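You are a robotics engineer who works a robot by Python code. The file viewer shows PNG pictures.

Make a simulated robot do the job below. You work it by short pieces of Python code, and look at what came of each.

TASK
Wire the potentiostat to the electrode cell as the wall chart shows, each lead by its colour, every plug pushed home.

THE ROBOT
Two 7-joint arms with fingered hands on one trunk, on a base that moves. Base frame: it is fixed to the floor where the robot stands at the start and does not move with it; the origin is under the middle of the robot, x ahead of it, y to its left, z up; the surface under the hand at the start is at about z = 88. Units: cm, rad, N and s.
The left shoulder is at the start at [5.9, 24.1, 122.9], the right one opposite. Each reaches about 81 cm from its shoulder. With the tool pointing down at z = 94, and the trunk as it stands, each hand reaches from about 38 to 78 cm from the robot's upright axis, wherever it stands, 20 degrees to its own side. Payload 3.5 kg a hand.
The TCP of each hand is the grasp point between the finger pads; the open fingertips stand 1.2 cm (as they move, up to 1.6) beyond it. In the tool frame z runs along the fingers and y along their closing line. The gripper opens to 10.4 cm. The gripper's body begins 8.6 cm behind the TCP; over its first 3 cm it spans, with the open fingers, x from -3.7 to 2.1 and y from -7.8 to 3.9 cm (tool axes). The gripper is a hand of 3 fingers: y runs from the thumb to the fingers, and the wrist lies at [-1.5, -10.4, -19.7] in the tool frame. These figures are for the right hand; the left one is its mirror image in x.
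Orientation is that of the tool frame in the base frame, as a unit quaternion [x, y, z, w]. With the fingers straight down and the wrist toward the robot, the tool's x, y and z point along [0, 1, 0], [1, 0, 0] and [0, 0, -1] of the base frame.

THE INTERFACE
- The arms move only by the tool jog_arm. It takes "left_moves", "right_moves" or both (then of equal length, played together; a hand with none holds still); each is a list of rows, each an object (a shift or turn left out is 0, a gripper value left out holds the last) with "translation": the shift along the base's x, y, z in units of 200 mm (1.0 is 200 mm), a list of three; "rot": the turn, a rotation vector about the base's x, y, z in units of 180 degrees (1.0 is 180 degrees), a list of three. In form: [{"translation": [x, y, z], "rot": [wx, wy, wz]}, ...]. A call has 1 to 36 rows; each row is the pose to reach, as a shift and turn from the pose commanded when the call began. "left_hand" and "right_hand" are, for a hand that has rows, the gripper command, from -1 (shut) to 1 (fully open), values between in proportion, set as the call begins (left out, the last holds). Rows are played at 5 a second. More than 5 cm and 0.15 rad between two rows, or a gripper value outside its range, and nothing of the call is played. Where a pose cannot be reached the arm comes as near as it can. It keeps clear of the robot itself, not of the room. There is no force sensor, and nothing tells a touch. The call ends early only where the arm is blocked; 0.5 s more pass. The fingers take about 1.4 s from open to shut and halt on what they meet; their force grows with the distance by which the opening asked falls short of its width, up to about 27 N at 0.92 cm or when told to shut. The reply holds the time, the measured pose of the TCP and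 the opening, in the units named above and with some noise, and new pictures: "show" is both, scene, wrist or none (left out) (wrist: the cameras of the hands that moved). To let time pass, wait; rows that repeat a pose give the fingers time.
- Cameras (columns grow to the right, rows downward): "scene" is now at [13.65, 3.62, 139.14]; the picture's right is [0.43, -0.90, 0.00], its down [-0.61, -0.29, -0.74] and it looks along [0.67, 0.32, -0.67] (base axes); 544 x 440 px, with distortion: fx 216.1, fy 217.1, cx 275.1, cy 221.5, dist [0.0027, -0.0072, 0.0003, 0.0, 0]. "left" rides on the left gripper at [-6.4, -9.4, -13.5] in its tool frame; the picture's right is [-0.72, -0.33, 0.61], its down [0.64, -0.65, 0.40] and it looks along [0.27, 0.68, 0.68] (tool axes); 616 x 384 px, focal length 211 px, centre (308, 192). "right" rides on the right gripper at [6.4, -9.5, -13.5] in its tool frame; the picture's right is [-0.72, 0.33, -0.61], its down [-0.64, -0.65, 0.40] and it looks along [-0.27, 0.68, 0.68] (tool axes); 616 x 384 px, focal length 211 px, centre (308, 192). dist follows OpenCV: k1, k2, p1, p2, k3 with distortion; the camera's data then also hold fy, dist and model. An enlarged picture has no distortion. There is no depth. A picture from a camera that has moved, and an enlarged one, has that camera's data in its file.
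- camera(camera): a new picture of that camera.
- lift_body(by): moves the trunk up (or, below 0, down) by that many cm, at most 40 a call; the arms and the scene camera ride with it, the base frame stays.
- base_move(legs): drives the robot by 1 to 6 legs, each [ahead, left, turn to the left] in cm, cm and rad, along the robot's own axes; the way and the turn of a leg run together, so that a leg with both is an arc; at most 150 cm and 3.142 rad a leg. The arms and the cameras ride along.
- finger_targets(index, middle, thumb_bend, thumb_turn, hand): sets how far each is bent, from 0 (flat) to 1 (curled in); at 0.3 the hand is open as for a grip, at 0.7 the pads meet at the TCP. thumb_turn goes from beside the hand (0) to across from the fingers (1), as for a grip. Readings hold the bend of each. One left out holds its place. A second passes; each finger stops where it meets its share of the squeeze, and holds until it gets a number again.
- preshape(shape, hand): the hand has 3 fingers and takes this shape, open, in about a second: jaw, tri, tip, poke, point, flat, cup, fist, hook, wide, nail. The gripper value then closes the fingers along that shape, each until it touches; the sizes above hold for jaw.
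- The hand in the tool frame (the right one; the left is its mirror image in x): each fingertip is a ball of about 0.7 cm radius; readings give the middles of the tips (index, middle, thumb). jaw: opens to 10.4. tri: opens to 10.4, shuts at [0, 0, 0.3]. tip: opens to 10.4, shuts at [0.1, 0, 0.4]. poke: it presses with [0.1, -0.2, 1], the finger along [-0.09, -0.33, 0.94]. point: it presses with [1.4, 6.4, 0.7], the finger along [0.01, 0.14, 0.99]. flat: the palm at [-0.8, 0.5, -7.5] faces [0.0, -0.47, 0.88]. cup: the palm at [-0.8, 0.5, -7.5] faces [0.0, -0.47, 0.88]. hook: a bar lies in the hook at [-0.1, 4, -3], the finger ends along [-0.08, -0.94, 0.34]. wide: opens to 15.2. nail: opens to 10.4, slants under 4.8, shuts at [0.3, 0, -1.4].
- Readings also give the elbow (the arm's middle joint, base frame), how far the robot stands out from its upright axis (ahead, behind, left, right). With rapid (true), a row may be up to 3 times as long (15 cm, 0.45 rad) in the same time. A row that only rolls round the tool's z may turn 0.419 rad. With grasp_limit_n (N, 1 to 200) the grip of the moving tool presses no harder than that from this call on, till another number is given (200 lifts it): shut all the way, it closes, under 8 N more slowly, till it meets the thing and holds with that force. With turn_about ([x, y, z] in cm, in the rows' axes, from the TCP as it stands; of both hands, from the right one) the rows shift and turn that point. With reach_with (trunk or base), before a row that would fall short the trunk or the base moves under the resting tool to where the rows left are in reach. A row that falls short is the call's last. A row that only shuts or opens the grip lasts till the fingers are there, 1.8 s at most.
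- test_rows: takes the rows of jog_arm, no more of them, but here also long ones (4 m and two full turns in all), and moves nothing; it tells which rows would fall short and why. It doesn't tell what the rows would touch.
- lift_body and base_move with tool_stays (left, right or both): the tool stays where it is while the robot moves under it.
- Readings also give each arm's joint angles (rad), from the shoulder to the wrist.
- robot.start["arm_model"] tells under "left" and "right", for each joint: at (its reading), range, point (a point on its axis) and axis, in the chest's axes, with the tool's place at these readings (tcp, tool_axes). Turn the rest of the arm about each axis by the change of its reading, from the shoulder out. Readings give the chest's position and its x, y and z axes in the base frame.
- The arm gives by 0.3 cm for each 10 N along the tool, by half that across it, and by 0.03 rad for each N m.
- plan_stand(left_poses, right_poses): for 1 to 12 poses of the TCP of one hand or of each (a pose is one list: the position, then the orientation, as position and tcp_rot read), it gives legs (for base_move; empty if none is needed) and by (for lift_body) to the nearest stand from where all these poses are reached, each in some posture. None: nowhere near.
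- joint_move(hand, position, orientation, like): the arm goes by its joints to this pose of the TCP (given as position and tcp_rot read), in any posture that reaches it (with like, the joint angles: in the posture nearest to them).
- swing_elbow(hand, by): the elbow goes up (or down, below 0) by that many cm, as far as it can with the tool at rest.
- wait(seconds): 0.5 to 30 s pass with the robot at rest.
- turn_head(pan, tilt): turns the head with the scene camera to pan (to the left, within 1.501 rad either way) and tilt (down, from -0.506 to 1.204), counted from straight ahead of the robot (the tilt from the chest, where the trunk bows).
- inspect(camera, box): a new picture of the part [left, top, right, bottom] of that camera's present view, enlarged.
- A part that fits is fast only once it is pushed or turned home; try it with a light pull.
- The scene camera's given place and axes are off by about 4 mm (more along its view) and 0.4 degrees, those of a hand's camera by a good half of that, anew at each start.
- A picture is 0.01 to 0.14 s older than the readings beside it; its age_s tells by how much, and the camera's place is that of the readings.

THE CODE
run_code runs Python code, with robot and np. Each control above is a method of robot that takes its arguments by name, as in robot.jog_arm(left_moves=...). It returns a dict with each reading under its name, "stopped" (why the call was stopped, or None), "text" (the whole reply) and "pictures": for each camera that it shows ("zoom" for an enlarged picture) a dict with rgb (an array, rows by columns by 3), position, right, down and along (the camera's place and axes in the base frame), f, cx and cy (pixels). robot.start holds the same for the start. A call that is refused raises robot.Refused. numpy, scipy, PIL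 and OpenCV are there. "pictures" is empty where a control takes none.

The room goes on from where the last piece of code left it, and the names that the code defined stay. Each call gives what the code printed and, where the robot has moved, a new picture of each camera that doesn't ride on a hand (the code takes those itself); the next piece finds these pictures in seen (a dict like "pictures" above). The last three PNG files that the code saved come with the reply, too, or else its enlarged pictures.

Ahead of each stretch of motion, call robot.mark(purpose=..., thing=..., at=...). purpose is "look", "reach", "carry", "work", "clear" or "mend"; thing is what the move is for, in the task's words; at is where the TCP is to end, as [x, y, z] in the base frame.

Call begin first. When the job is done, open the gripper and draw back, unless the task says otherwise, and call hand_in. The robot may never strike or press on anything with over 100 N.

Request:
begin()

```text
The code runs in /workdir/runs/start0.
time_s: 0.0
left_position: [33.9, 40.32, 118.55]
left_tcp_rot: [0.707, 0.707, 0.0, 0.0]
left_grip_width: 10.36
left_shape: jaw
left_bend: [0.3, 0.3, 0.3, 0.97]
left_fingertips: [[-0.56, 5.76, 0.34], [1.06, 5.91, 0.29], [-0.01, -5.95, 0.17]]
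left_joint angles: [0.253, 1.318, 0.707, 2.283, 1.524, -1.859, 0.56]
left_elbow: [8.9, 53.84, 117.55]
right_position: [47.1, 4.41, 119.81]
right_tcp_rot: [0.707, 0.707, 0.0, 0.0]
right_grip_width: 10.33
right_shape: jaw
right_bend: [0.3, 0.3, 0.3, 0.97]
right_fingertips: [[0.57, 5.8, 0.32], [-1.2, 5.92, 0.36], [-0.03, -5.95, 0.26]]
right_joint angles: [1.923, 0.082, -1.285, 1.625, -1.97, 1.822, -1.709]
right_elbow: [35.09, -23.7, 131.02]
trunk travel left (down, up): [-32.5, 42.9]
robot x, y, heading: [-0.13, -0.07, -0.001]
stands out: [54.7, 24.0, 60.7, 30.3]
chest position: [3.88, 0.02, 123.22]
chest axes: [[0.9941, 0.0, -0.1082], [0.0, 1.0, 0.0], [0.1082, 0.0, 0.9941]]
head pan, tilt: [0.443, 0.738]
at 0 s; pictures: scene
```

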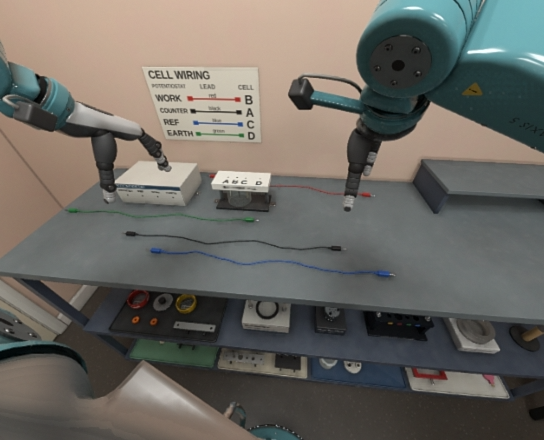

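```python
import numpy as np, cv2
from PIL import Image
print(robot.start.keys())
print(robot.start['arm_model'])
def save(p,name):
    Image.fromarray(np.asarray(p['rgb']).astype(np.uint8)).save(name)
Z={}
for n,b in dict(chart=[135,55,275,155],pot=[105,145,215,225],cell=[195,150,305,230]).items():
    r=robot.inspect(camera='scene',box=b)
    Z[n]=r['pictures']['zoom']
    save(Z[n],n+'.png')
    print({k:(v if k!='rgb' else v.shape) for k,v in Z[n].items()})
```

```text
dict_keys(['stopped', 'text', 'time_s', 'left_position', 'left_tcp_rot', 'left_grip_width', 'left_shape', 'left_bend', 'left_fingertips', 'left_joint angles', 'left_elbow', 'right_position', 'right_tcp_rot', 'right_grip_width', 'right_shape', 'right_bend', 'right_fingertips', 'right_joint angles', 'right_elbow', 'trunk travel left (down, up)', 'robot x, y, heading', 'stands out', 'chest position', 'chest axes', 'head pan, tilt', 'pictures', 'arm_model'])
{'left': {'at': [0.25325, 1.31755, 0.70633, 2.28289, 1.52402, -1.85912, 0.56008], 'range': [[-1.15192, 2.96706], [-0.40143, 2.56563], [-2.56563, 2.56563], [0.03491, 2.51327], [-2.86234, 2.86234], [-2.00713, 2.00713], [-3.00197, 3.00197]], 'point': [[2.0, 17.35, 0.0], [2.0, 24.05, 0.0], [2.57, 32.81, -2.19], [5.56, 53.72, -5.02], [10.32, 51.59, 2.75], [17.84, 41.95, 17.2], [21.61, 41.95, 13.19]], 'axis': [[0.0, -1.0, 0.0], [0.9681, 0.0, 0.2506], [-0.0628, -0.9681, 0.2426], [0.8129, -0.1906, -0.5503], [-0.3973, 0.5094, -0.7633], [-0.3873, -0.8471, -0.3638], [-0.6846, 0.0, 0.7289]], 'slides': [False, False, False, False, False, False, False], 'tcp': [30.36, 40.44, -1.28], 'tool_axes': [[0.0001, 1.0, 0.0001], [0.9941, -0.0001, 0.1081], [0.1081, 0.0, -0.9941]]}, 'right': {'at': [1.92405, 0.08203, -1.28491, 1.62403, -1.96978, 1.82282, -1.70903], 'range': [[-1.15192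, 2.96706], [-0.40143, 2.56563], [-2.56563, 2.56563], [0.03491, 2.51327], [-2.86234, 2.86234], [-2.00713, 2.00713], [-3.00197, 3.00197]], 'point': [[2.0, -17.35, 0.0], [2.0, -24.05, 0.0], [10.46, -24.79, 3.12], [30.14, -23.78, 11.24], [32.16, -15.32, 14.7], [30.77, 2.84, 19.87], [34.53, 2.84, 15.86]], 'axis': [[0.0, -1.0, 0.0], [0.3459, 0.0, -0.9383], [0.9351, -0.082, 0.3447], [-0.3535, -0.281, 0.8922], [-0.0735, 0.9592, 0.273], [-0.7219, 0.1377, -0.6782], [0.6847, -0.0001, -0.7288]], 'slides': [False, False, False, False, False, False, False], 'tcp': [43.28, 4.35, 1.39], 'tool_axes': [[0.0, 1.0, -0.0001], [0.9941, 0.0, 0.1082], [0.1082, -0.0001, -0.9941]]}}
{'position': array([ 13.65,   3.62, 139.14]), 'right': array([ 0.4293, -0.9032,  0.    ]), 'down': array([-0.6073, -0.2887, -0.7402]), 'along': array([ 0.6685,  0.3178, -0.6724]), 'f': 835.5, 'cx': 544.2, 'cy': 670.8, 'age_s': 0.031, 'rgb': (442, 544, 3)}
{'position': array([ 13.65,   3.62, 139.14]), 'right': array([ 0.4293, -0.9032,  0.    ]), 'down': array([-0.6073, -0.2887, -0.7402]), 'along': array([ 0.6685,  0.3178, -0.6724]), 'f': 1065.4, 'cx': 840.3, 'cy': 400.3, 'age_s': 0.031, 'rgb': (442, 544, 3)}
{'position': array([ 13.65,   3.62, 139.14]), 'right': array([ 0.4293, -0.9032,  0.    ]), 'down': array([-0.6073, -0.2887, -0.7402]), 'along': array([ 0.6685,  0.3178, -0.6724]), 'f': 1068.8, 'cx': 395.9, 'cy': 375.8, 'age_s': 0.031, 'rgb': (442, 544, 3)}
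at 0 s; pictures: chart.png, pot.png, cell.png
```

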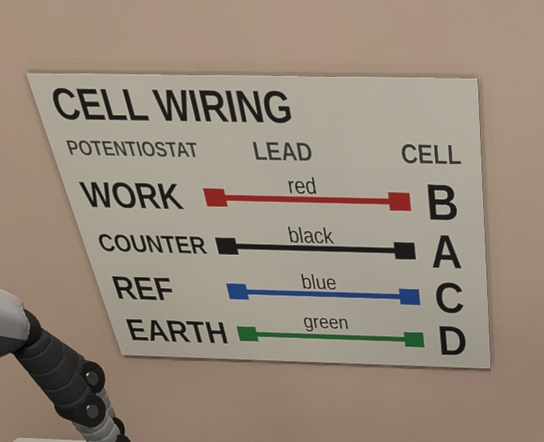

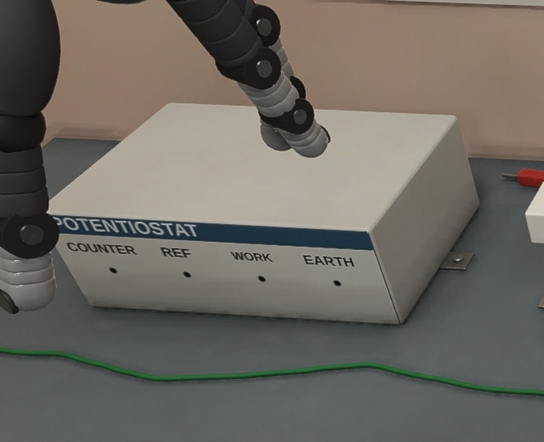

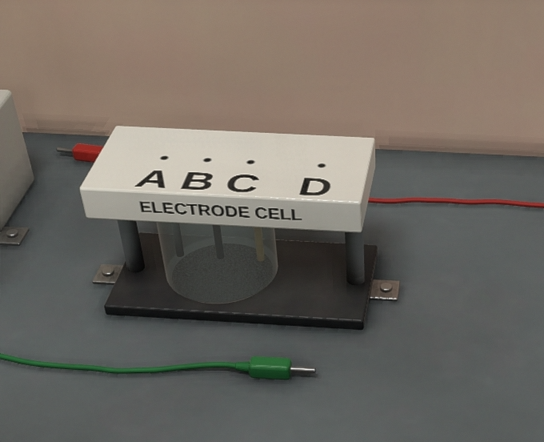

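```python
def grid(ims,cols,name):
    h=max(i.shape[0] for i in ims); w=max(i.shape[1] for i in ims)
    rows=(len(ims)+cols-1)//cols
    G=np.zeros((rows*h,cols*w,3),np.uint8)
    for k,i in enumerate(ims):
        G[(k//cols)*h:(k//cols)*h+i.shape[0],(k%cols)*w:(k%cols)*w+i.shape[1]]=i
    Image.fromarray(G).save(name)
def zoom(cam,c,hw=40,hh=None):
    if hh is None: hh=hw*(440/544 if cam=='scene' else 384/616)
    r=robot.inspect(camera=cam,box=[c[0]-hw,c[1]-hh,c[0]+hw,c[1]+hh])
    return r['pictures']['zoom']
pl=dict(gL=(72,210),gR=(252,219),kL=(131,234),kR=(337,248),bL=(156,251),bR=(384,274),rL=(212,174),rR=(366,194))
for k,c in pl.items(): Z[k]=zoom('scene',c,30)
grid([Z[k]['rgb'] for k in pl],4,'plugs.png')
L=robot.camera(camera='left')['pictures']['left']; R=robot.camera(camera='right')['pictures']['right']
save(L,'L.png'); save(R,'R.png')
print({k:(v if k!='rgb' else v.shape) for k,v in L.items()})
print({k:(v if k!='rgb' else v.shape) for k,v in robot.start['pictures']['scene'].items()})
```

```text
{'position': array([ 24.43,  33.8 , 132.02]), 'right': array([-0.326 , -0.7193, -0.6134]), 'down': array([-0.6523,  0.6408, -0.4047]), 'along': array([ 0.6843,  0.2682, -0.6781]), 'f': 211.4, 'cx': 308.0, 'cy': 192.0, 'age_s': 0.052, 'rgb': (384, 616, 3)}
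{'position': array([ 13.65,   3.62, 139.14]), 'right': array([ 0.4293, -0.9032,  0.    ]), 'down': array([-0.6073, -0.2887, -0.7402]), 'along': array([ 0.6685,  0.3178, -0.6724]), 'f': 216.1, 'cx': 275.1, 'cy': 221.5, 'fy': 217.1, 'dist': array([ 0.0027, -0.0072,  0.0003,  0.    ,  0.    ]), 'model': 'radial', 'age_s': 0.031, 'rgb': (440, 544, 3)}
at 0 s; pictures: L.png, R.png
```

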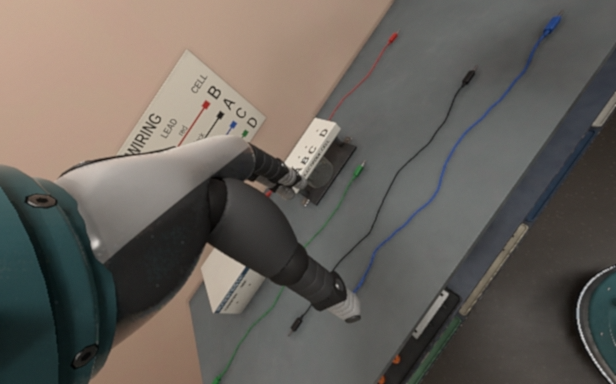

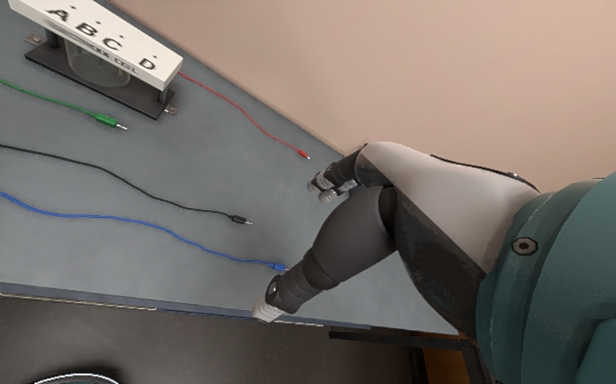

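View /workdir/runs/start0/plugs.png

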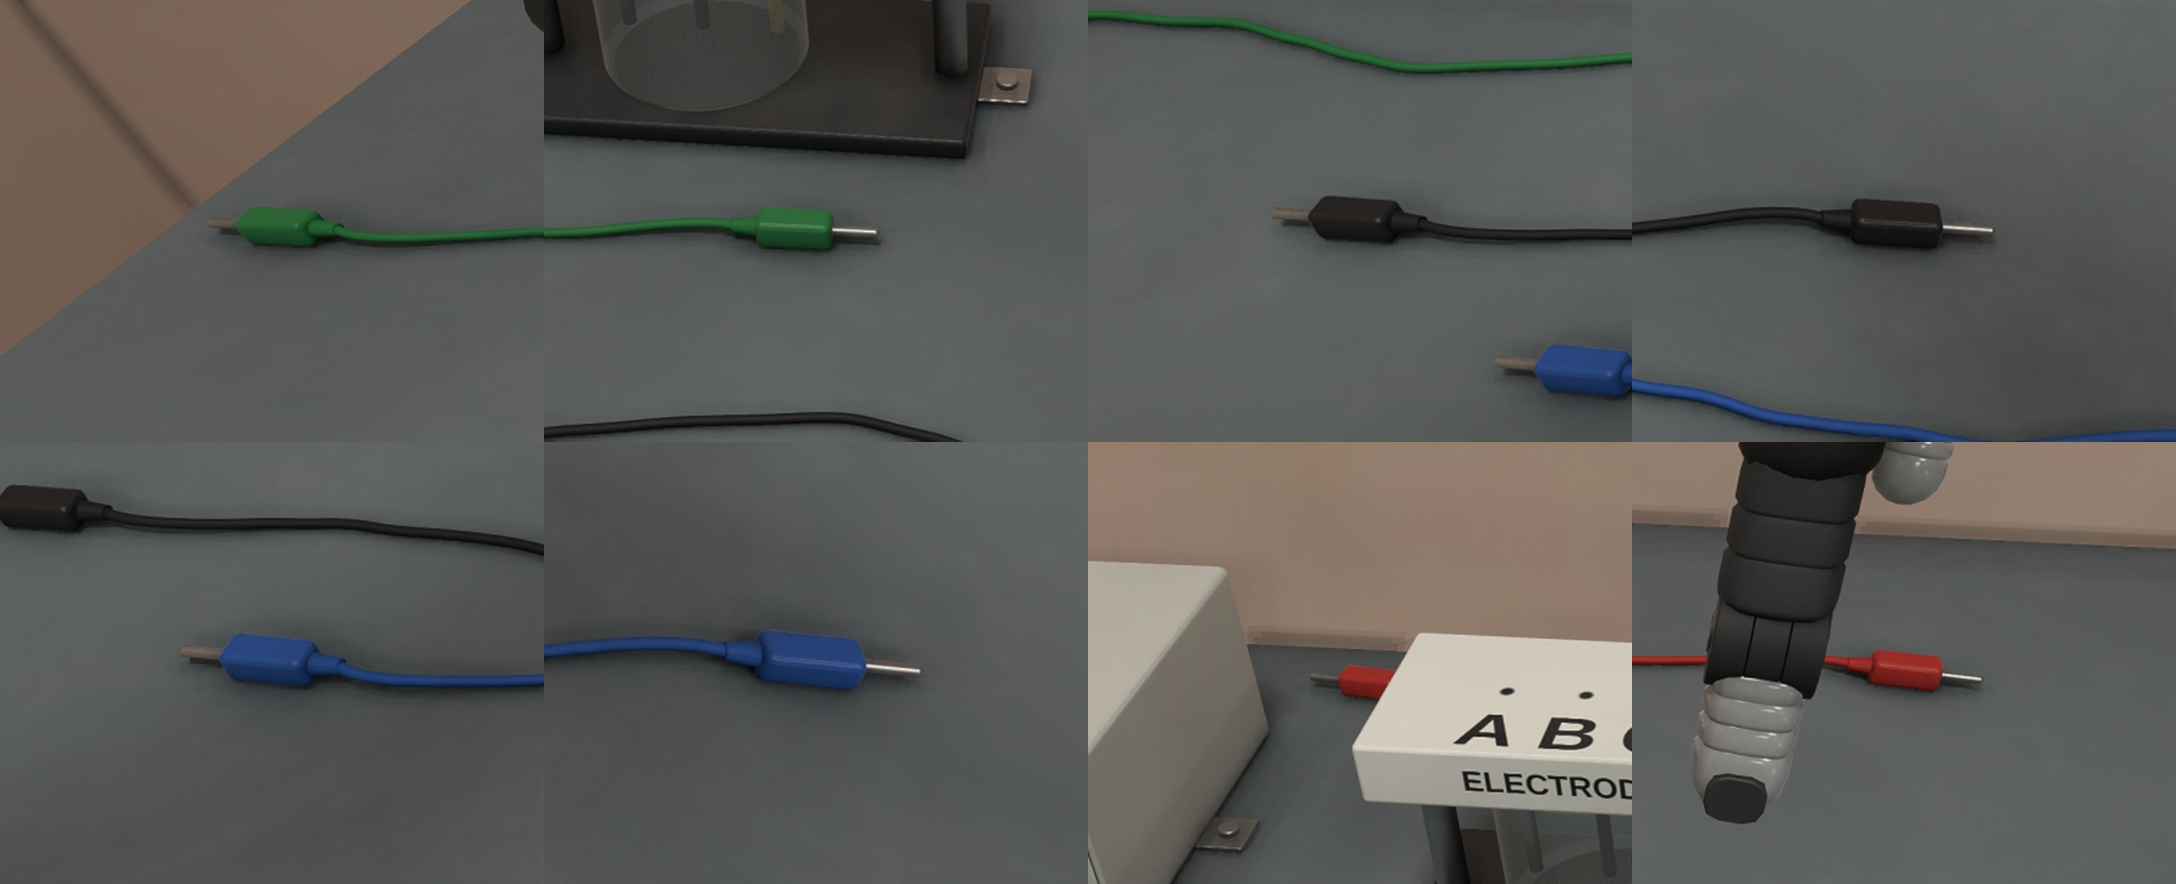

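```python
from scipy.spatial.transform import Rotation as Rot
np.set_printoptions(precision=2,suppress=True,linewidth=150)
def ray(p,uv):
    x=(uv[0]-p['cx'])/p['f']; y=(uv[1]-p['cy'])/p.get('fy',p['f'])
    d=np.array(p['along'])+x*np.array(p['right'])+y*np.array(p['down'])
    return np.array(p['position'],float),d/np.linalg.norm(d)
def onz(p,uv,z):
    o,d=ray(p,uv); return o+d*(z-o[2])/d[2]
def proj(p,X):
    v=np.array(X,float)-p['position']; z=v@p['along']
    return np.array([p['cx']+p['f']*(v@p['right'])/z,p['cy']+p.get('fy',p['f'])*(v@p['down'])/z])
def tri(obs):
    A=np.zeros((3,3));b=np.zeros(3);rs=[ray(p,uv) for p,uv in obs]
    for o,d in rs:
        M=np.eye(3)-np.outer(d,d);A+=M;b+=M@o
    X=np.linalg.solve(A,b)
    return X,[round(float(np.linalg.norm(np.cross(X-o,d))),2) for o,d in rs]
tips=dict(gL=(210,223),gR=(878-544,233),kL=(1273-1088,213),kR=(1993-1632,231),bL=(181,651-442),bR=(920-544,670-442),rL=(1311-1088,678-442),rR=(1981-1632,680-442))
fr=dict(gL=(242,225),gR=(832-544,231),kL=(1316-1088,217),kR=(1941-1632,227),bL=(227,657-442),bR=(864-544,665-442),rL=(1342-1088,680-442),rR=(1941-1632,674-442))
bk=dict(gL=(316,228),gR=(756-544,228),kL=(1398-1088,220),kR=(1852-1632,220),bL=(314,663-442),bR=(760-544,655-442),rL=(1380-1088,683-442),rR=(1871-1632,668-442))
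for k in pl:
    t,f_,b=[onz(Z[k],q[k],88.6) for q in (tips,fr,bk)]
    print(k,t,f_,b,np.linalg.norm(t-f_),np.linalg.norm(f_-b),np.degrees(np.arctan2(*(t-b)[[1,0]])))
Z['Rcell']=zoom('right',(105,60),90)
Z['Lcell']=zoom('left',(320,160),70)
Z['Lpot']=zoom('left',(235,285),60)
Z['RkR']=zoom('right',(255,240),60)
grid([Z[k]['rgb'] for k in ['Rcell','Lcell','Lpot','RkR']],2,'a.png')
print([Z[k]['rgb'].shape for k in ['Rcell','Lcell','Lpot','RkR']])
```

```text
gL [ 36.08 100.57  88.6 ] [36.57 99.22 88.6 ] [37.78 96.23 88.6 ] 1.4353030484504756 3.2253259766915403 111.38056385934279
gR [62.   32.89 88.6 ] [61.34 34.55 88.6 ] [60.23 37.3  88.6 ] 1.7882154576486458 2.960444046021347 -68.0744841479265
kL [37.11 70.73 88.6 ] [37.64 69.14 88.6 ] [38.81 66.31 88.6 ] 1.6821734316280375 3.055973757338204 111.1031059941284
kR [62.01  2.39 88.6 ] [61.44  4.01 88.6 ] [60.46  6.79 88.6 ] 1.7173000121157964 2.9544048022517666 -70.53611470881681
bL [35.56 57.57 88.6 ] [36.03 55.96 88.6 ] [37.09 53.12 88.6 ] 1.6789930040008172 3.0307616590825406 109.05344999178317
bR [ 58.55 -11.55  88.6 ] [ 58.01 -10.    88.6 ] [57.03 -7.11 88.6 ] 1.6348601132364924 3.04944679360302 -71.13664493137037
rL [78.31 68.72 88.6 ] [78.82 67.2  88.6 ] [79.4  65.31 88.6 ] 1.6022006183436477 1.9755270874096156 107.68386762516523
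rR [94.65 -1.88 88.6 ] [94.37 -0.22 88.6 ] [93.51  2.65 88.6 ] 1.6792974476997942 2.9981840745015385 -75.83825208070967
[(384, 616, 3), (384, 616, 3), (384, 616, 3), (384, 616, 3)]
at 0 s; pictures: a.png
```

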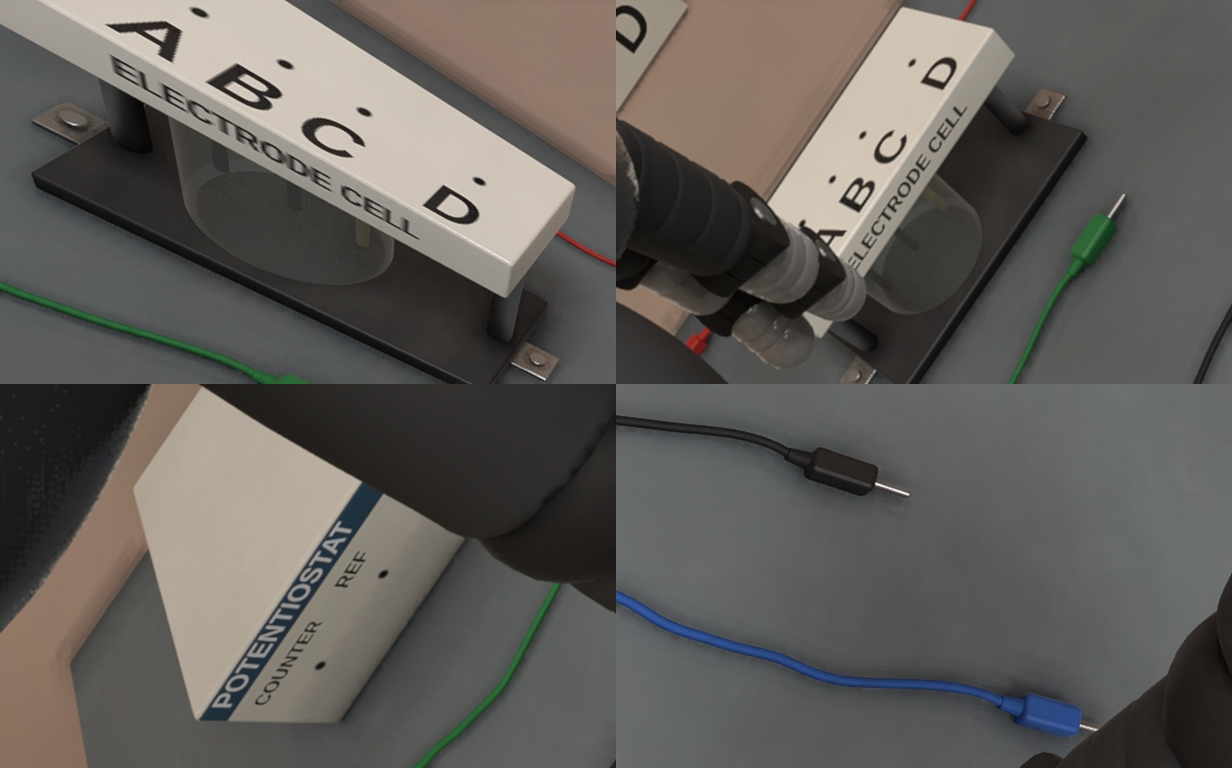

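```python
def dark(p,uv,r=9):
    g=cv2.cvtColor(np.asarray(p['rgb']).astype(np.uint8),cv2.COLOR_RGB2GRAY).astype(float)
    u,v=int(round(uv[0])),int(round(uv[1]))
    w=g[max(v-r,0):v+r+1,max(u-r,0):u+r+1]; bg=np.median(w); m=np.clip(bg-w-0.35*(bg-w.min()),0,None)
    ys,xs=np.mgrid[max(v-r,0):v+r+1,max(u-r,0):u+r+1]
    return np.array([(m*xs).sum()/m.sum(),(m*ys).sum()/m.sum()])
sc=dict(A=(164,158),B=(207,160),C=(250,162),D=(321,165))
rc=dict(A=(199,12),B=(286,64),C=(364,111),D=(479,181))
lc=dict(B=(832-616,179),C=(863-616,134),D=(912-616,63))
H={}
for k in 'ABCD':
    obs=[(Z['cell'],dark(Z['cell'],sc[k],6)),(Z['Rcell'],dark(Z['Rcell'],rc[k],11))]
    if k in lc: obs.append((Z['Lcell'],dark(Z['Lcell'],lc[k],6)))
    H[k],e=tri(obs); print(k,H[k],e)
sp=dict(COUNTER=(113,270),REF=(187,274),WORK=(262,278),EARTH=(337,283))
lp=dict(COUNTER=(320,666-384),REF=(383,574-384))
for k in lp:
    H[k],e=tri([(Z['pot'],dark(Z['pot'],sp[k],6)),(Z['Lpot'],dark(Z['Lpot'],lp[k],7))]); print(k,H[k],e)
for k in sp: print(k,onz(Z['pot'],dark(Z['pot'],sp[k],6),H['REF'][2]))
print('kR tip',tri([(Z['kR'],tips['kR']),(Z['RkR'],(910-616,494-384))]))
print('gR tip',tri([(Z['gR'],tips['gR']),(Z['Lcell'],(1124-616,194))]))
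print('pot bl',tri([(Z['pot'],(91,305)),(Z['Lpot'],(340,722-384))]))
print('cell fr top',tri([(Z['cell'],(363,204)),(Z['Rcell'],(510,264)),(Z['Lcell'],(993-616,28))]))
print('screw',tri([(Z['cell'],(385,289)),(Z['Rcell'],(537,357)),(Z['Lcell'],(1044-616,101))]))
for uv in [(91,305),(401,323),(479,204)]: print(onz(Z['pot'],uv,88))
for uv in [(369,231),(457,116),(170,103)]: print([onz(Z['pot'],uv,z) for z in (96,97)])
for uv in [(363,204),(375,138),(116,126),(81,189)]: print(onz(Z['cell'],uv,H['B'][2]))
S=robot.start['pictures']['scene']
for uv in [(0,274),(200,294),(543,323),(117,168),(300,176),(412,182),(437,213)]: print(uv,onz(S,uv,88))
```

```text
A [68.6  48.67 98.23] [0.05, 0.05]
B [68.47 44.41 99.58] [0.4, 0.07, 0.37]
C [69.5  41.43 99.62] [0.41, 0.08, 0.36]
D [71.16 36.59 99.69] [0.41, 0.09, 0.34]
COUNTER [51.81 85.35 90.15] [0.27, 0.27]
REF [53.44 78.64 90.81] [0.3, 0.3]
COUNTER [50.99 84.17 90.81]
REF [53.07 78.5  90.81]
WORK [55.14 72.83 90.81]
EARTH [57.21 67.13 90.81]
kR tip (array([62.34,  2.21, 88.41]), [0.2, 0.2])
gR tip (array([61.77, 32.58, 89.29]), [0.31, 0.31])
pot bl (array([50.41, 88.62, 86.51]), [0.2, 0.2])
cell fr top (array([68.22, 31.97, 99.55]), [0.42, 0.11, 0.35])
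screw (array([72.72, 32.37, 89.16]), [0.55, 0.23, 0.33])
[49.16 86.2  88.  ]
[57.92 62.4  88.  ]
[74.22 68.24 88.  ]
[array([58.37, 62.97, 96.  ]), array([57.33, 61.59, 97.  ])]
[array([75.07, 69.01, 96.  ]), array([73.65, 67.49, 97.  ])]
[array([66.24, 93.13, 96.  ]), array([65.02, 91.06, 97.  ])]
[67.47 31.64 99.58]
[75.62 34.77 99.58]
[68.95 52.88 99.58]
[60.87 49.84 99.58]
(0, 274) [12.16 87.58 88.  ]
(200, 294) [31.25 33.39 88.  ]
(543, 323) [ 59.68 -43.42  88.  ]
(117, 168) [ 66.26 113.18  88.  ]
(300, 176) [97.22 30.73 88.  ]
(412, 182) [113.6  -15.58  88.  ]
(437, 213) [ 94.24 -24.01  88.  ]
at 0 s; pictures: none, as the robot has not moved
```

```python
from scipy.optimize import least_squares
TH=np.radians(20.0)
U=np.array([np.cos(TH),np.sin(TH),0]);V=np.array([-np.sin(TH),np.cos(TH),0]);W=np.array([0,0,1.])
def T(u,v,z): return u*U+v*V+z*W
def uvz(X): X=np.array(X);return np.array([X@U,X@V,X[2]])
AM=robot.start['arm_model']
def fk(hand,q,pts=False):
    m=AM[hand];Rm=np.eye(3);t=np.zeros(3);P=[]
    for i in range(7):
        a=np.array(m['axis'][i]);a=a/np.linalg.norm(a);p=np.array(m['point'][i])
        P.append(Rm@p+t)
        Ri=Rot.from_rotvec(a*(q[i]-m['at'][i])).as_matrix()
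        t=Rm@(p-Ri@p)+t;Rm=Rm@Ri
    pos=Rm@np.array(m['tcp'])+t;Ro=Rm@np.array(m['tool_axes']).T
    return (pos,Ro,P) if pts else (pos,Ro)
CH0=np.array(robot.start['chest position']);CA0=np.array(robot.start['chest axes']).T
def chest(u,v,hd=TH,dz=0):
    Rz=Rot.from_euler('z',hd).as_matrix()
    return T(u,v,dz)+Rz@CH0,Rz@CA0
def ik(hand,pos,Rm,ch,q0=None,tries=4):
    c,Rc=ch;p=Rc.T@(pos-c);Rt=Rc.T@Rm
    rg=np.array(AM[hand]['range']);best=None
    rs=np.random.RandomState(0)
    qn=np.array([0.6,0.7,0.3,1.6,1.0,-1.0,0.3]) 
    for k in range(tries):
        s=(np.array(AM[hand]['at']) if q0 is None else np.array(q0)) if k==0 else rs.uniform(rg[:,0]*.7,rg[:,1]*.7)
        s=np.clip(s,rg[:,0]+.06,rg[:,1]-.06)
        def f(q):
            a,b=fk(hand,q)
            return np.r_[a-p,30*Rot.from_matrix(b@Rt.T).as_rotvec(),0.02*(q-s)]
        r=least_squares(f,s,bounds=(rg[:,0]+.05,rg[:,1]-.05),max_nfev=60)
        e=np.linalg.norm(r.fun[:6])
        if best is None or e<best[0]: best=(e,r.x)
        if e<0.05: break
    return best
def Rpick(hand,pin,al):
    # pin: horizontal unit direction of the pin; pin lies on the side away from the hand camera
    pin=np.array(pin,float);pin/=np.linalg.norm(pin)
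    z=-W*np.cos(al)+pin*np.sin(al); xp=pin*np.cos(al)+W*np.sin(al)
    x=xp if hand=='left' else -xp
    return np.c_[x,np.cross(z,x),z]
def Rcell(psi,al):
    h=U*np.cos(psi)+V*np.sin(psi)
    z=h*np.cos(al)-W*np.sin(al);x=W*np.cos(al)+h*np.sin(al)
    return np.c_[x,np.cross(z,x),z]
al=np.radians(30)
PL=dict(gL=T(68.4,78.6,89),kL=T(59.1,50,89),bL=T(53,38.2,89),rL=T(96.9,34.2,89))
PR=dict(gR=T(69.4,13.4,89),kR=T(59.2,-15.3,89),bR=T(51.1,-27.2,89),rR=T(88.6,-30.5,89))
tg=[('left',k,p,Rpick('left',V,al)) for k,p in PL.items()]+[('right',k,p,Rpick('right',-V,al)) for k,p in PR.items()]
tg+=[('left','CNT',T(73.5,60,92),Rpick('left',U,al)),('left','EAR',T(73.5,42.7,92),Rpick('left',U,al))]
tg+=[('right','A',T(79.6,21.4,102),Rcell(np.radians(60),al)),('right','D',T(79.6,10,102),Rcell(np.radians(60),al))]
for (u,v,dz) in [(10,30,0),(12,20,0),(12,25,-10),(14,10,-10)]:
    print(u,v,dz,{k:round(ik(h,p,Rm,chest(u,v,TH,dz),tries=3)[0],1) for h,k,p,Rm in tg})
def pose(p,Rm): return list(map(float,p))+list(map(float,Rot.from_matrix(Rm).as_quat()))
print(robot.plan_stand(left_poses=[pose(p,Rm) for h,k,p,Rm in tg if h=='left' and k!='rL'],right_poses=[pose(p,Rm) for h,k,p,Rm in tg if h=='right' and k!='rR'])['text'])
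print(robot.plan_stand(left_poses=[pose(p,Rm) for h,k,p,Rm in tg if h=='left'],right_poses=[pose(p,Rm) for h,k,p,Rm in tg if h=='right'])['text'])
a=robot.inspect(camera='scene',box=[0,250,330,440])['pictures']['zoom'];b=robot.inspect(camera='scene',box=[270,40,450,220])['pictures']['zoom'];c=robot.inspect(camera='scene',box=[40,90,190,215])['pictures']['zoom']
grid([a['rgb'],b['rgb'],c['rgb']],3,'a.png')
```

```text
10 30 0 {'gL': np.float64(0.0), 'kL': np.float64(0.0), 'bL': np.float64(0.0), 'rL': np.float64(16.7), 'gR': np.float64(0.0), 'kR': np.float64(0.0), 'bR': np.float64(0.0), 'rR': np.float64(10.8), 'CNT': np.float64(0.0), 'EAR': np.float64(0.0), 'A': np.float64(0.0), 'D': np.float64(0.0)}
12 20 0 {'gL': np.float64(0.0), 'kL': np.float64(0.0), 'bL': np.float64(0.0), 'rL': np.float64(12.6), 'gR': np.float64(0.0), 'kR': np.float64(0.0), 'bR': np.float64(0.0), 'rR': np.float64(6.0), 'CNT': np.float64(0.0), 'EAR': np.float64(0.0), 'A': np.float64(0.0), 'D': np.float64(0.0)}
12 25 -10 {'gL': np.float64(0.0), 'kL': np.float64(0.0), 'bL': np.float64(0.0), 'rL': np.float64(12.1), 'gR': np.float64(0.0), 'kR': np.float64(0.0), 'bR': np.float64(0.0), 'rR': np.float64(5.7), 'CNT': np.float64(0.0), 'EAR': np.float64(0.0), 'A': np.float64(0.0), 'D': np.float64(0.0)}
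14 10 -10 {'gL': np.float64(0.0), 'kL': np.float64(0.0), 'bL': np.float64(0.8), 'rL': np.float64(7.7), 'gR': np.float64(0.0), 'kR': np.float64(0.0), 'bR': np.float64(2.3), 'rR': np.float64(0.7), 'CNT': np.float64(0.0), 'EAR': np.float64(0.0), 'A': np.float64(0.0), 'D': np.float64(0.0)}
legs: [[7.5, 37.5, 0.0]]
by: 0.0
legs: None
by: None
at 0 s; pictures: scene, a.png
```

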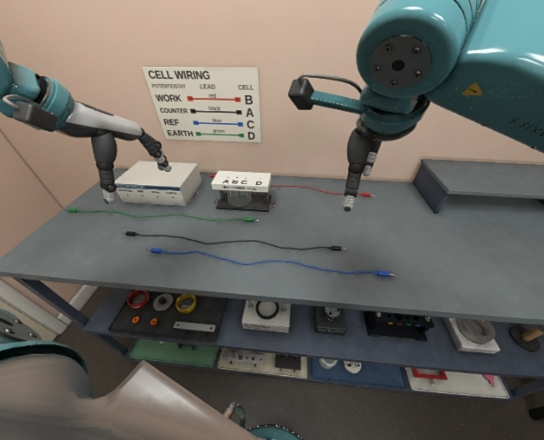

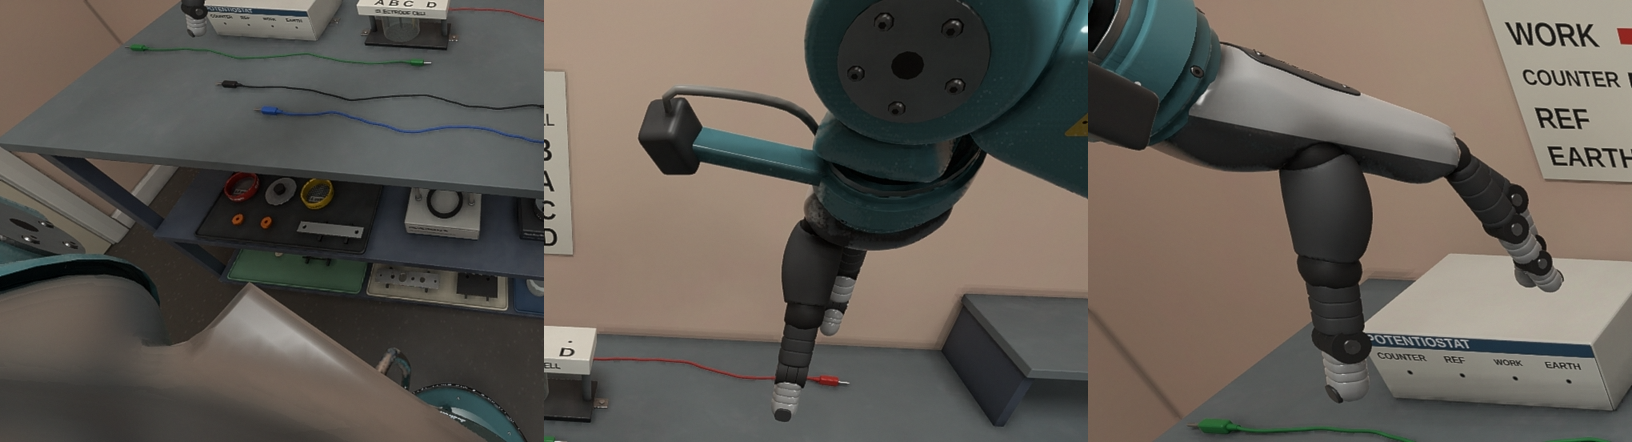

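```python
a=robot.inspect(camera='scene',box=[190,330,330,440])['pictures']['zoom'];b=robot.inspect(camera='left',box=[440,230,616,384])['pictures']['zoom'];c=robot.inspect(camera='right',box=[0,270,200,384])['pictures']['zoom']
grid([a['rgb'],b['rgb'],c['rgb']],3,'a.png')
for z in (10,20,30,40):
    print(z,onz(S,(275,425),z),onz(S,(237,402),z),onz(L,(577,310),z),onz(R,(80,373),z))
for z in (0,10,20,30,40,50): print(z,uvz(onz(S,(128,357),z)),uvz(onz(S,(85,330),z)),uvz(onz(S,(400,368),z)),uvz(onz(S,(400,390),z)))
print(robot.plan_stand(left_poses=[pose(PL['rL'],Rpick('left',V,np.radians(20)))])['text'])
```

```text
10 [23.01  8.12 10.  ] [22.46 27.39 10.  ] [17.58 12.84 10.  ] [20.95  7.69 10.  ]
20 [22.29  7.77 20.  ] [21.78 25.55 20.  ] [18.14 14.55 20.  ] [22.3   7.95 20.  ]
30 [21.56  7.42 30.  ] [21.1  23.71 30.  ] [18.7  16.27 30.  ] [23.66  8.2  30.  ]
40 [20.84  7.07 40.  ] [20.42 21.87 40.  ] [19.26 17.99 40.  ] [25.01  8.46 40.  ]
0 [45.31 85.57  0.  ] [ 56.67 120.74   0.  ] [ 54.41 -66.37   0.  ] [ 44.41 -63.17   0.  ]
10 [43.07 79.33 10.  ] [ 53.61 111.97  10.  ] [ 51.51 -61.69  10.  ] [ 42.23 -58.72  10.  ]
20 [40.82 73.09 20.  ] [ 50.55 103.2   20.  ] [ 48.61 -57.01  20.  ] [ 40.05 -54.27  20.  ]
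30 [38.57 66.85 30.  ] [47.49 94.44 30.  ] [ 45.71 -52.33  30.  ] [ 37.87 -49.82  30.  ]
40 [36.33 60.61 40.  ] [44.42 85.67 40.  ] [ 42.81 -47.65  40.  ] [ 35.69 -45.38  40.  ]
50 [34.08 54.37 50.  ] [41.36 76.9  50.  ] [ 39.91 -42.97  50.  ] [ 33.51 -40.93  50.  ]
legs: [[15.0, 15.0, 0.0], [0.0, 0.0, -0.262]]
by: -10.0
at 0 s; pictures: scene, a.png
```

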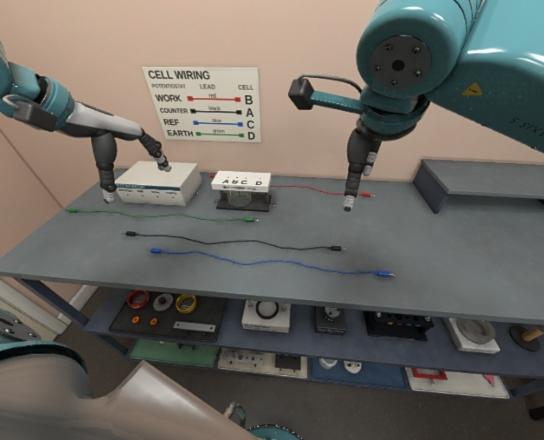

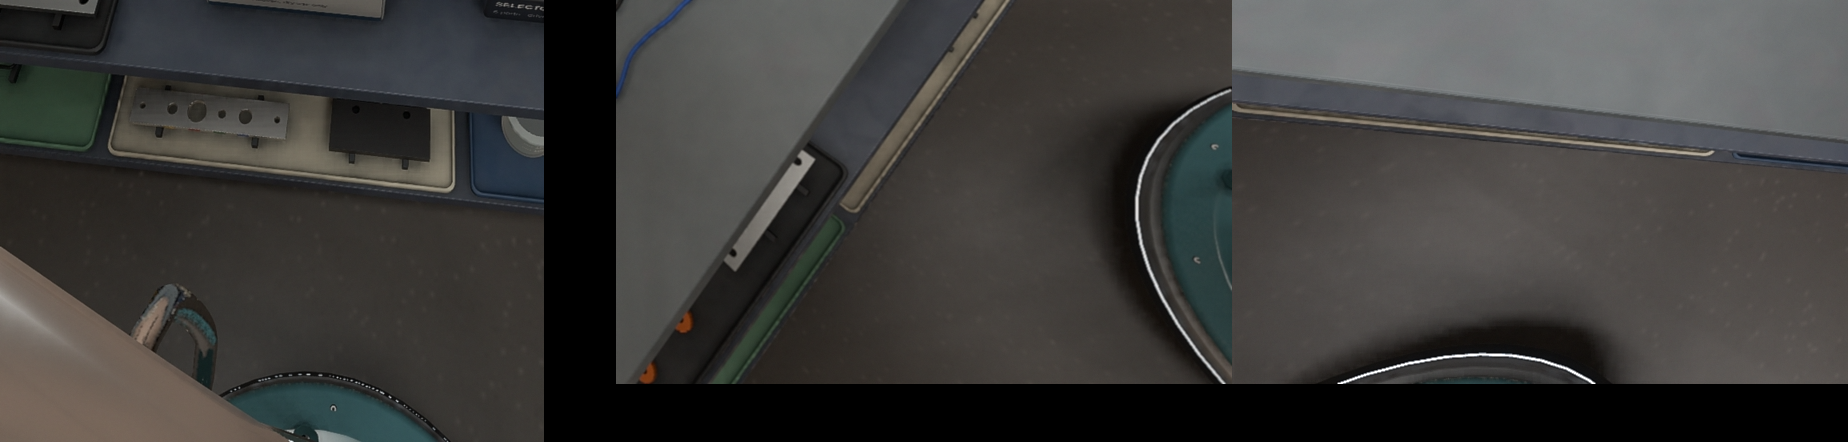

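```python
def onu(p,uv,u):
    o,d=ray(p,uv); return o+d*(u-o@U)/(d@U)
print(uvz(onu(Z['gL'],(20,5),102)),uvz(onu(Z['gL'],(195,205),102)))
print(uvz(onz(Z['gL'],(0,355),88)),uvz(onz(Z['gL'],(470,0),88)))
print(uvz(onz(S,(0,312),0)),uvz(onz(S,(60,335),0)),uvz(onz(S,(100,285),0)))
print(uvz(onz(Z['rL'],(200,203),88)),uvz(onz(Z['rR'],(30,83),88)),uvz(onz(Z['rR'],(500,103),88)))
a=robot.inspect(camera='scene',box=[0,100,200,380])['pictures']['zoom'];save(a,'a.png')
```

```text
[102.   134.38  74.48] [102.   133.99  58.75]
[60.62 84.69 88.  ] [86.11 84.51 88.  ]
[ 61.94 184.67   0.  ] [ 52.53 133.71   0.  ] [ 86.77 133.05   0.  ]
[101.19  40.52  88.  ] [101.19 -21.98  88.  ] [101.47 -44.63  88.  ]
at 0 s; pictures: a.png
```

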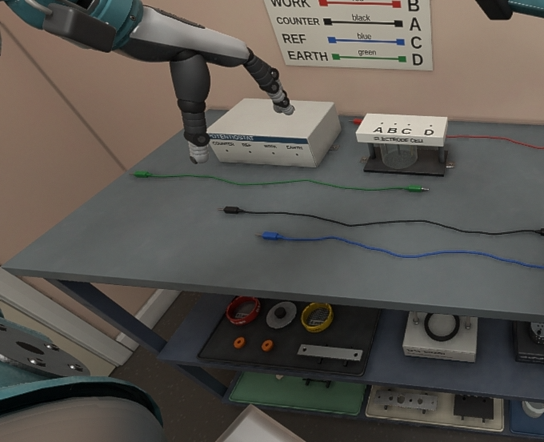

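```python
robot.mark(purpose='reach',thing='green lead, left plug',at=list(map(float,T(68.4,78.6,89))))
tgt=T(12,19,0)[:2];th=TH
M=np.array([[np.sin(th),-(1-np.cos(th))],[1-np.cos(th),np.sin(th)]])/th
a,l=np.linalg.solve(M,tgt)
r=robot.base_move(legs=[[float(a),float(l),float(th)]]);print(r['text'])
r=robot.preshape(shape='tip',hand='left');print(r['text'])
st=r
a=robot.inspect(camera='scene',box=[0,40,260,250])['pictures']['zoom'];save(a,'a.png')
R=robot.camera(camera='right')['pictures']['right'];L=robot.camera(camera='left')['pictures']['left']
grid([L['rgb'],R['rgb']],2,'b.png')
```

```text
time_s: 2.1
left_position: [23.06, 71.7, 118.54]
left_tcp_rot: [0.576, 0.818, 0.0, 0.0]
left_grip_width: 10.36
left_shape: jaw
left_bend: [0.3, 0.3, 0.3, 0.97]
left_fingertips: [[-0.56, 5.76, 0.34], [1.06, 5.91, 0.29], [-0.01, -5.95, 0.17]]
left_joint angles: [0.253, 1.318, 0.707, 2.283, 1.524, -1.859, 0.56]
left_elbow: [-5.01, 76.12, 117.15]
right_position: [47.76, 42.32, 119.77]
right_tcp_rot: [0.576, 0.818, -0.001, 0.0]
right_grip_width: 10.33
right_shape: jaw
right_bend: [0.3, 0.3, 0.3, 0.97]
right_fingertips: [[0.57, 5.8, 0.32], [-1.2, 5.92, 0.36], [-0.03, -5.95, 0.26]]
right_joint angles: [1.923, 0.082, -1.285, 1.625, -1.97, 1.822, -1.709]
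right_elbow: [45.82, 11.72, 131.23]
trunk travel left (down, up): [-32.5, 42.9]
robot x, y, heading: [5.02, 21.98, 0.345]
stands out: [54.7, 24.0, 60.8, 30.3]
chest position: [8.46, 23.57, 123.17]
chest axes: [[0.9361, 0.3346, -0.1083], [-0.3366, 0.9416, -0.0005], [0.1018, 0.037, 0.9941]]
head pan, tilt: [0.443, 0.738]
time_s: 3.0
left_position: [23.07, 71.69, 118.57]
left_tcp_rot: [0.576, 0.818, 0.0, 0.0]
left_grip_width: 9.78
left_shape: tip
left_bend: [0.31, 0.92, 0.3, 0.97]
left_fingertips: [[0.03, 5.8, 0.22], [0.93, -0.28, -4.53], [-0.01, -5.95, 0.17]]
left_joint angles: [0.253, 1.318, 0.707, 2.283, 1.524, -1.859, 0.56]
left_elbow: [-5.01, 76.12, 117.15]
right_position: [47.77, 42.31, 119.78]
right_tcp_rot: [0.576, 0.818, -0.001, 0.0]
right_grip_width: 10.33
right_shape: jaw
right_bend: [0.3, 0.3, 0.3, 0.97]
right_fingertips: [[0.57, 5.8, 0.32], [-1.2, 5.92, 0.36], [-0.03, -5.95, 0.26]]
right_joint angles: [1.923, 0.082, -1.285, 1.625, -1.97, 1.822, -1.709]
right_elbow: [45.61, 11.7, 130.73]
trunk travel left (down, up): [-32.5, 42.9]
robot x, y, heading: [5.03, 22.02, 0.345]
stands out: [54.7, 24.0, 60.7, 30.3]
chest position: [8.47, 23.55, 123.17]
chest axes: [[0.9361, 0.3348, -0.1082], [-0.3368, 0.9416, 0.0], [0.1019, 0.0365, 0.9941]]
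head pan, tilt: [0.443, 0.738]
at 4 s; pictures: scene, a.png, b.png
```

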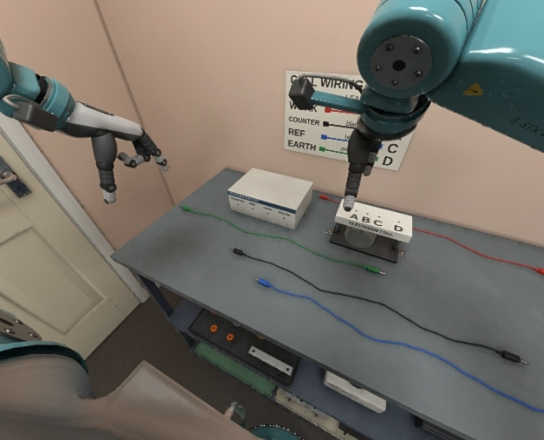

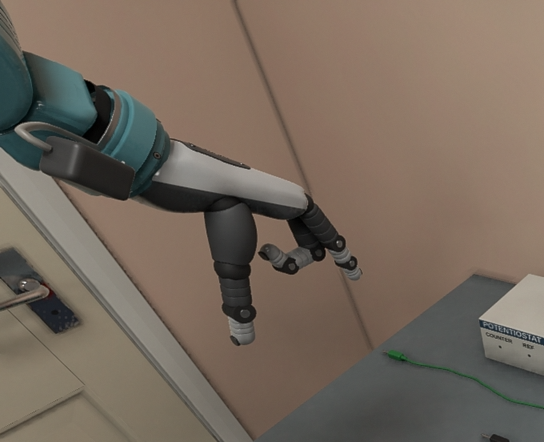

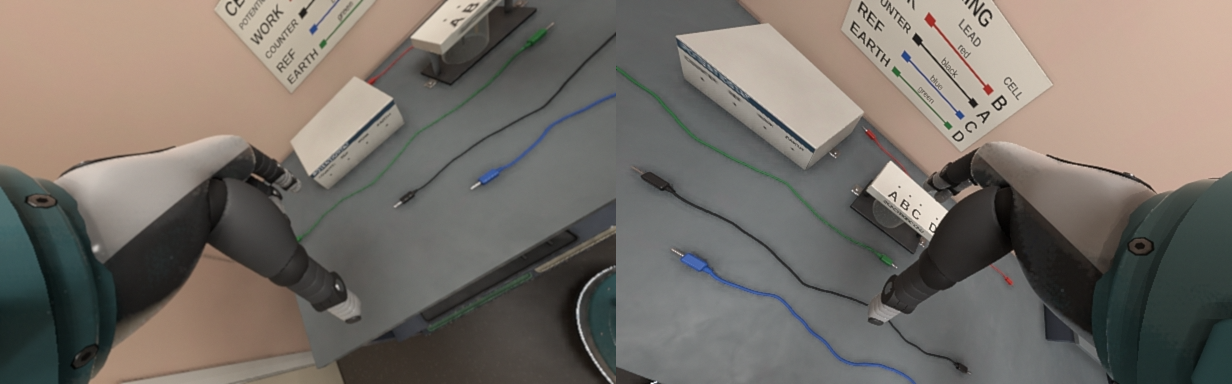

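```python
def full(cam): return robot.camera(camera=cam)['pictures'][cam]
def zat(cam,X,mag=6,F=None):
    if F is None: F=full(cam)
    c=proj(F,X);h,w=F['rgb'].shape[:2];hw=w/2/mag;hh=h/2/mag
    c=np.array([np.clip(c[0],hw,w-hw),np.clip(c[1],hh,h-hh)])
    p=robot.inspect(camera=cam,box=[int(round(c[0]-hw)),int(round(c[1]-hh)),int(round(c[0]+hw)),int(round(c[1]+hh))])['pictures']['zoom']
    p['cam']=cam
    return p
for cam in ('scene','left','right'):
    for i in range(3):
        p=full(cam);print(cam,np.round(p['position'],3).tolist(),np.round(p['along'],4).tolist())
Z1={}
for cam in ('scene','left','right'):
    Z1[cam,'pot']=zat(cam,T(75.7,51.5,92),5)
    Z1[cam,'cell']=zat(cam,T(79,16,96),4.5)
grid([Z1[c,k]['rgb'] for k in ('pot','cell') for c in ('scene','left','right')],3,'a.png')
```

```text
scene [16.44, 30.23, 139.14] [0.5224, 0.5244, -0.6724]
scene [16.44, 30.23, 139.14] [0.5224, 0.5244, -0.6724]
scene [16.44, 30.23, 139.14] [0.5224, 0.5244, -0.6724]
left [16.42, 62.33, 132.1] [0.5531, 0.4826, -0.6791]
left [16.42, 62.33, 132.1] [0.5531, 0.4826, -0.6791]
left [16.42, 62.33, 132.1] [0.5531, 0.4826, -0.6791]
right [36.57, 45.08, 133.34] [0.7337, -0.0218, -0.6791]
right [36.57, 45.08, 133.34] [0.7337, -0.0219, -0.6792]
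right [36.57, 45.08, 133.34] [0.7337, -0.0219, -0.6791]
at 9 s; pictures: a.png
```

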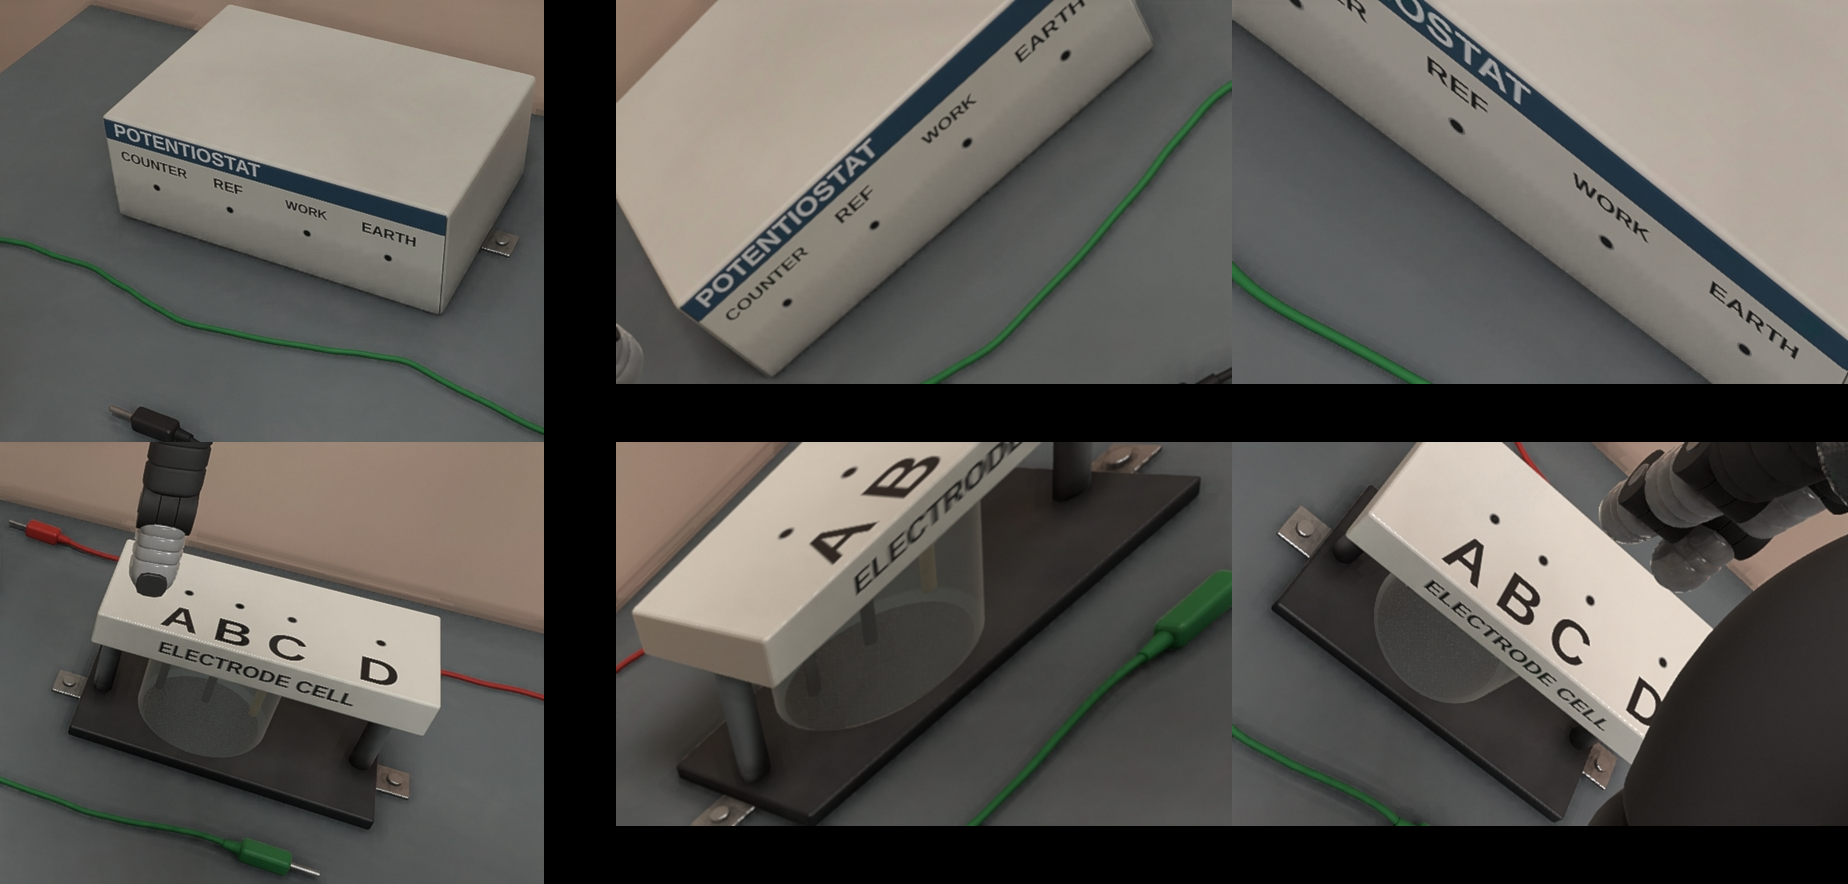

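```python
PP=dict(gL=T(68.4,79.5,88.6),kL=T(59.1,51,88.6),bL=T(53,39,88.6),rL=T(96.9,35,88.6),gR=T(69.4,12.5,88.6),kR=T(59.2,-16,88.6),rR=T(88.6,-31,88.6),bR=T(51.1,-28,88.6))
keys=[('scene','gL'),('scene','kL'),('scene','bL'),('scene','rL'),('left','kL'),('left','bL'),('right','kL'),('right','bL'),('right','rL'),('right','gR'),('right','kR'),('right','rR'),('scene','gR'),('scene','kR'),('scene','rR'),('left','gR')]
def crop(p,X,s=110,k=2):
    c=proj(p,X);im=np.asarray(p['rgb']).astype(np.uint8)
    x0=int(c[0])-s;y0=int(c[1])-s
    pad=cv2.copyMakeBorder(im,600,600,600,600,cv2.BORDER_CONSTANT)
    sub=pad[y0+600:y0+600+2*s,x0+600:x0+600+2*s]
    return cv2.resize(sub,None,fx=k,fy=k,interpolation=cv2.INTER_CUBIC),(x0,y0,k,2*s*k)
CR={}
for c,k in keys:
    Z1[c,k]=zat(c,PP[k],6);CR[c,k]=crop(Z1[c,k],PP[k],100,2)
grid([CR[k][0] for k in keys],4,'a.png')
```

```text
at 17 s; pictures: a.png
```

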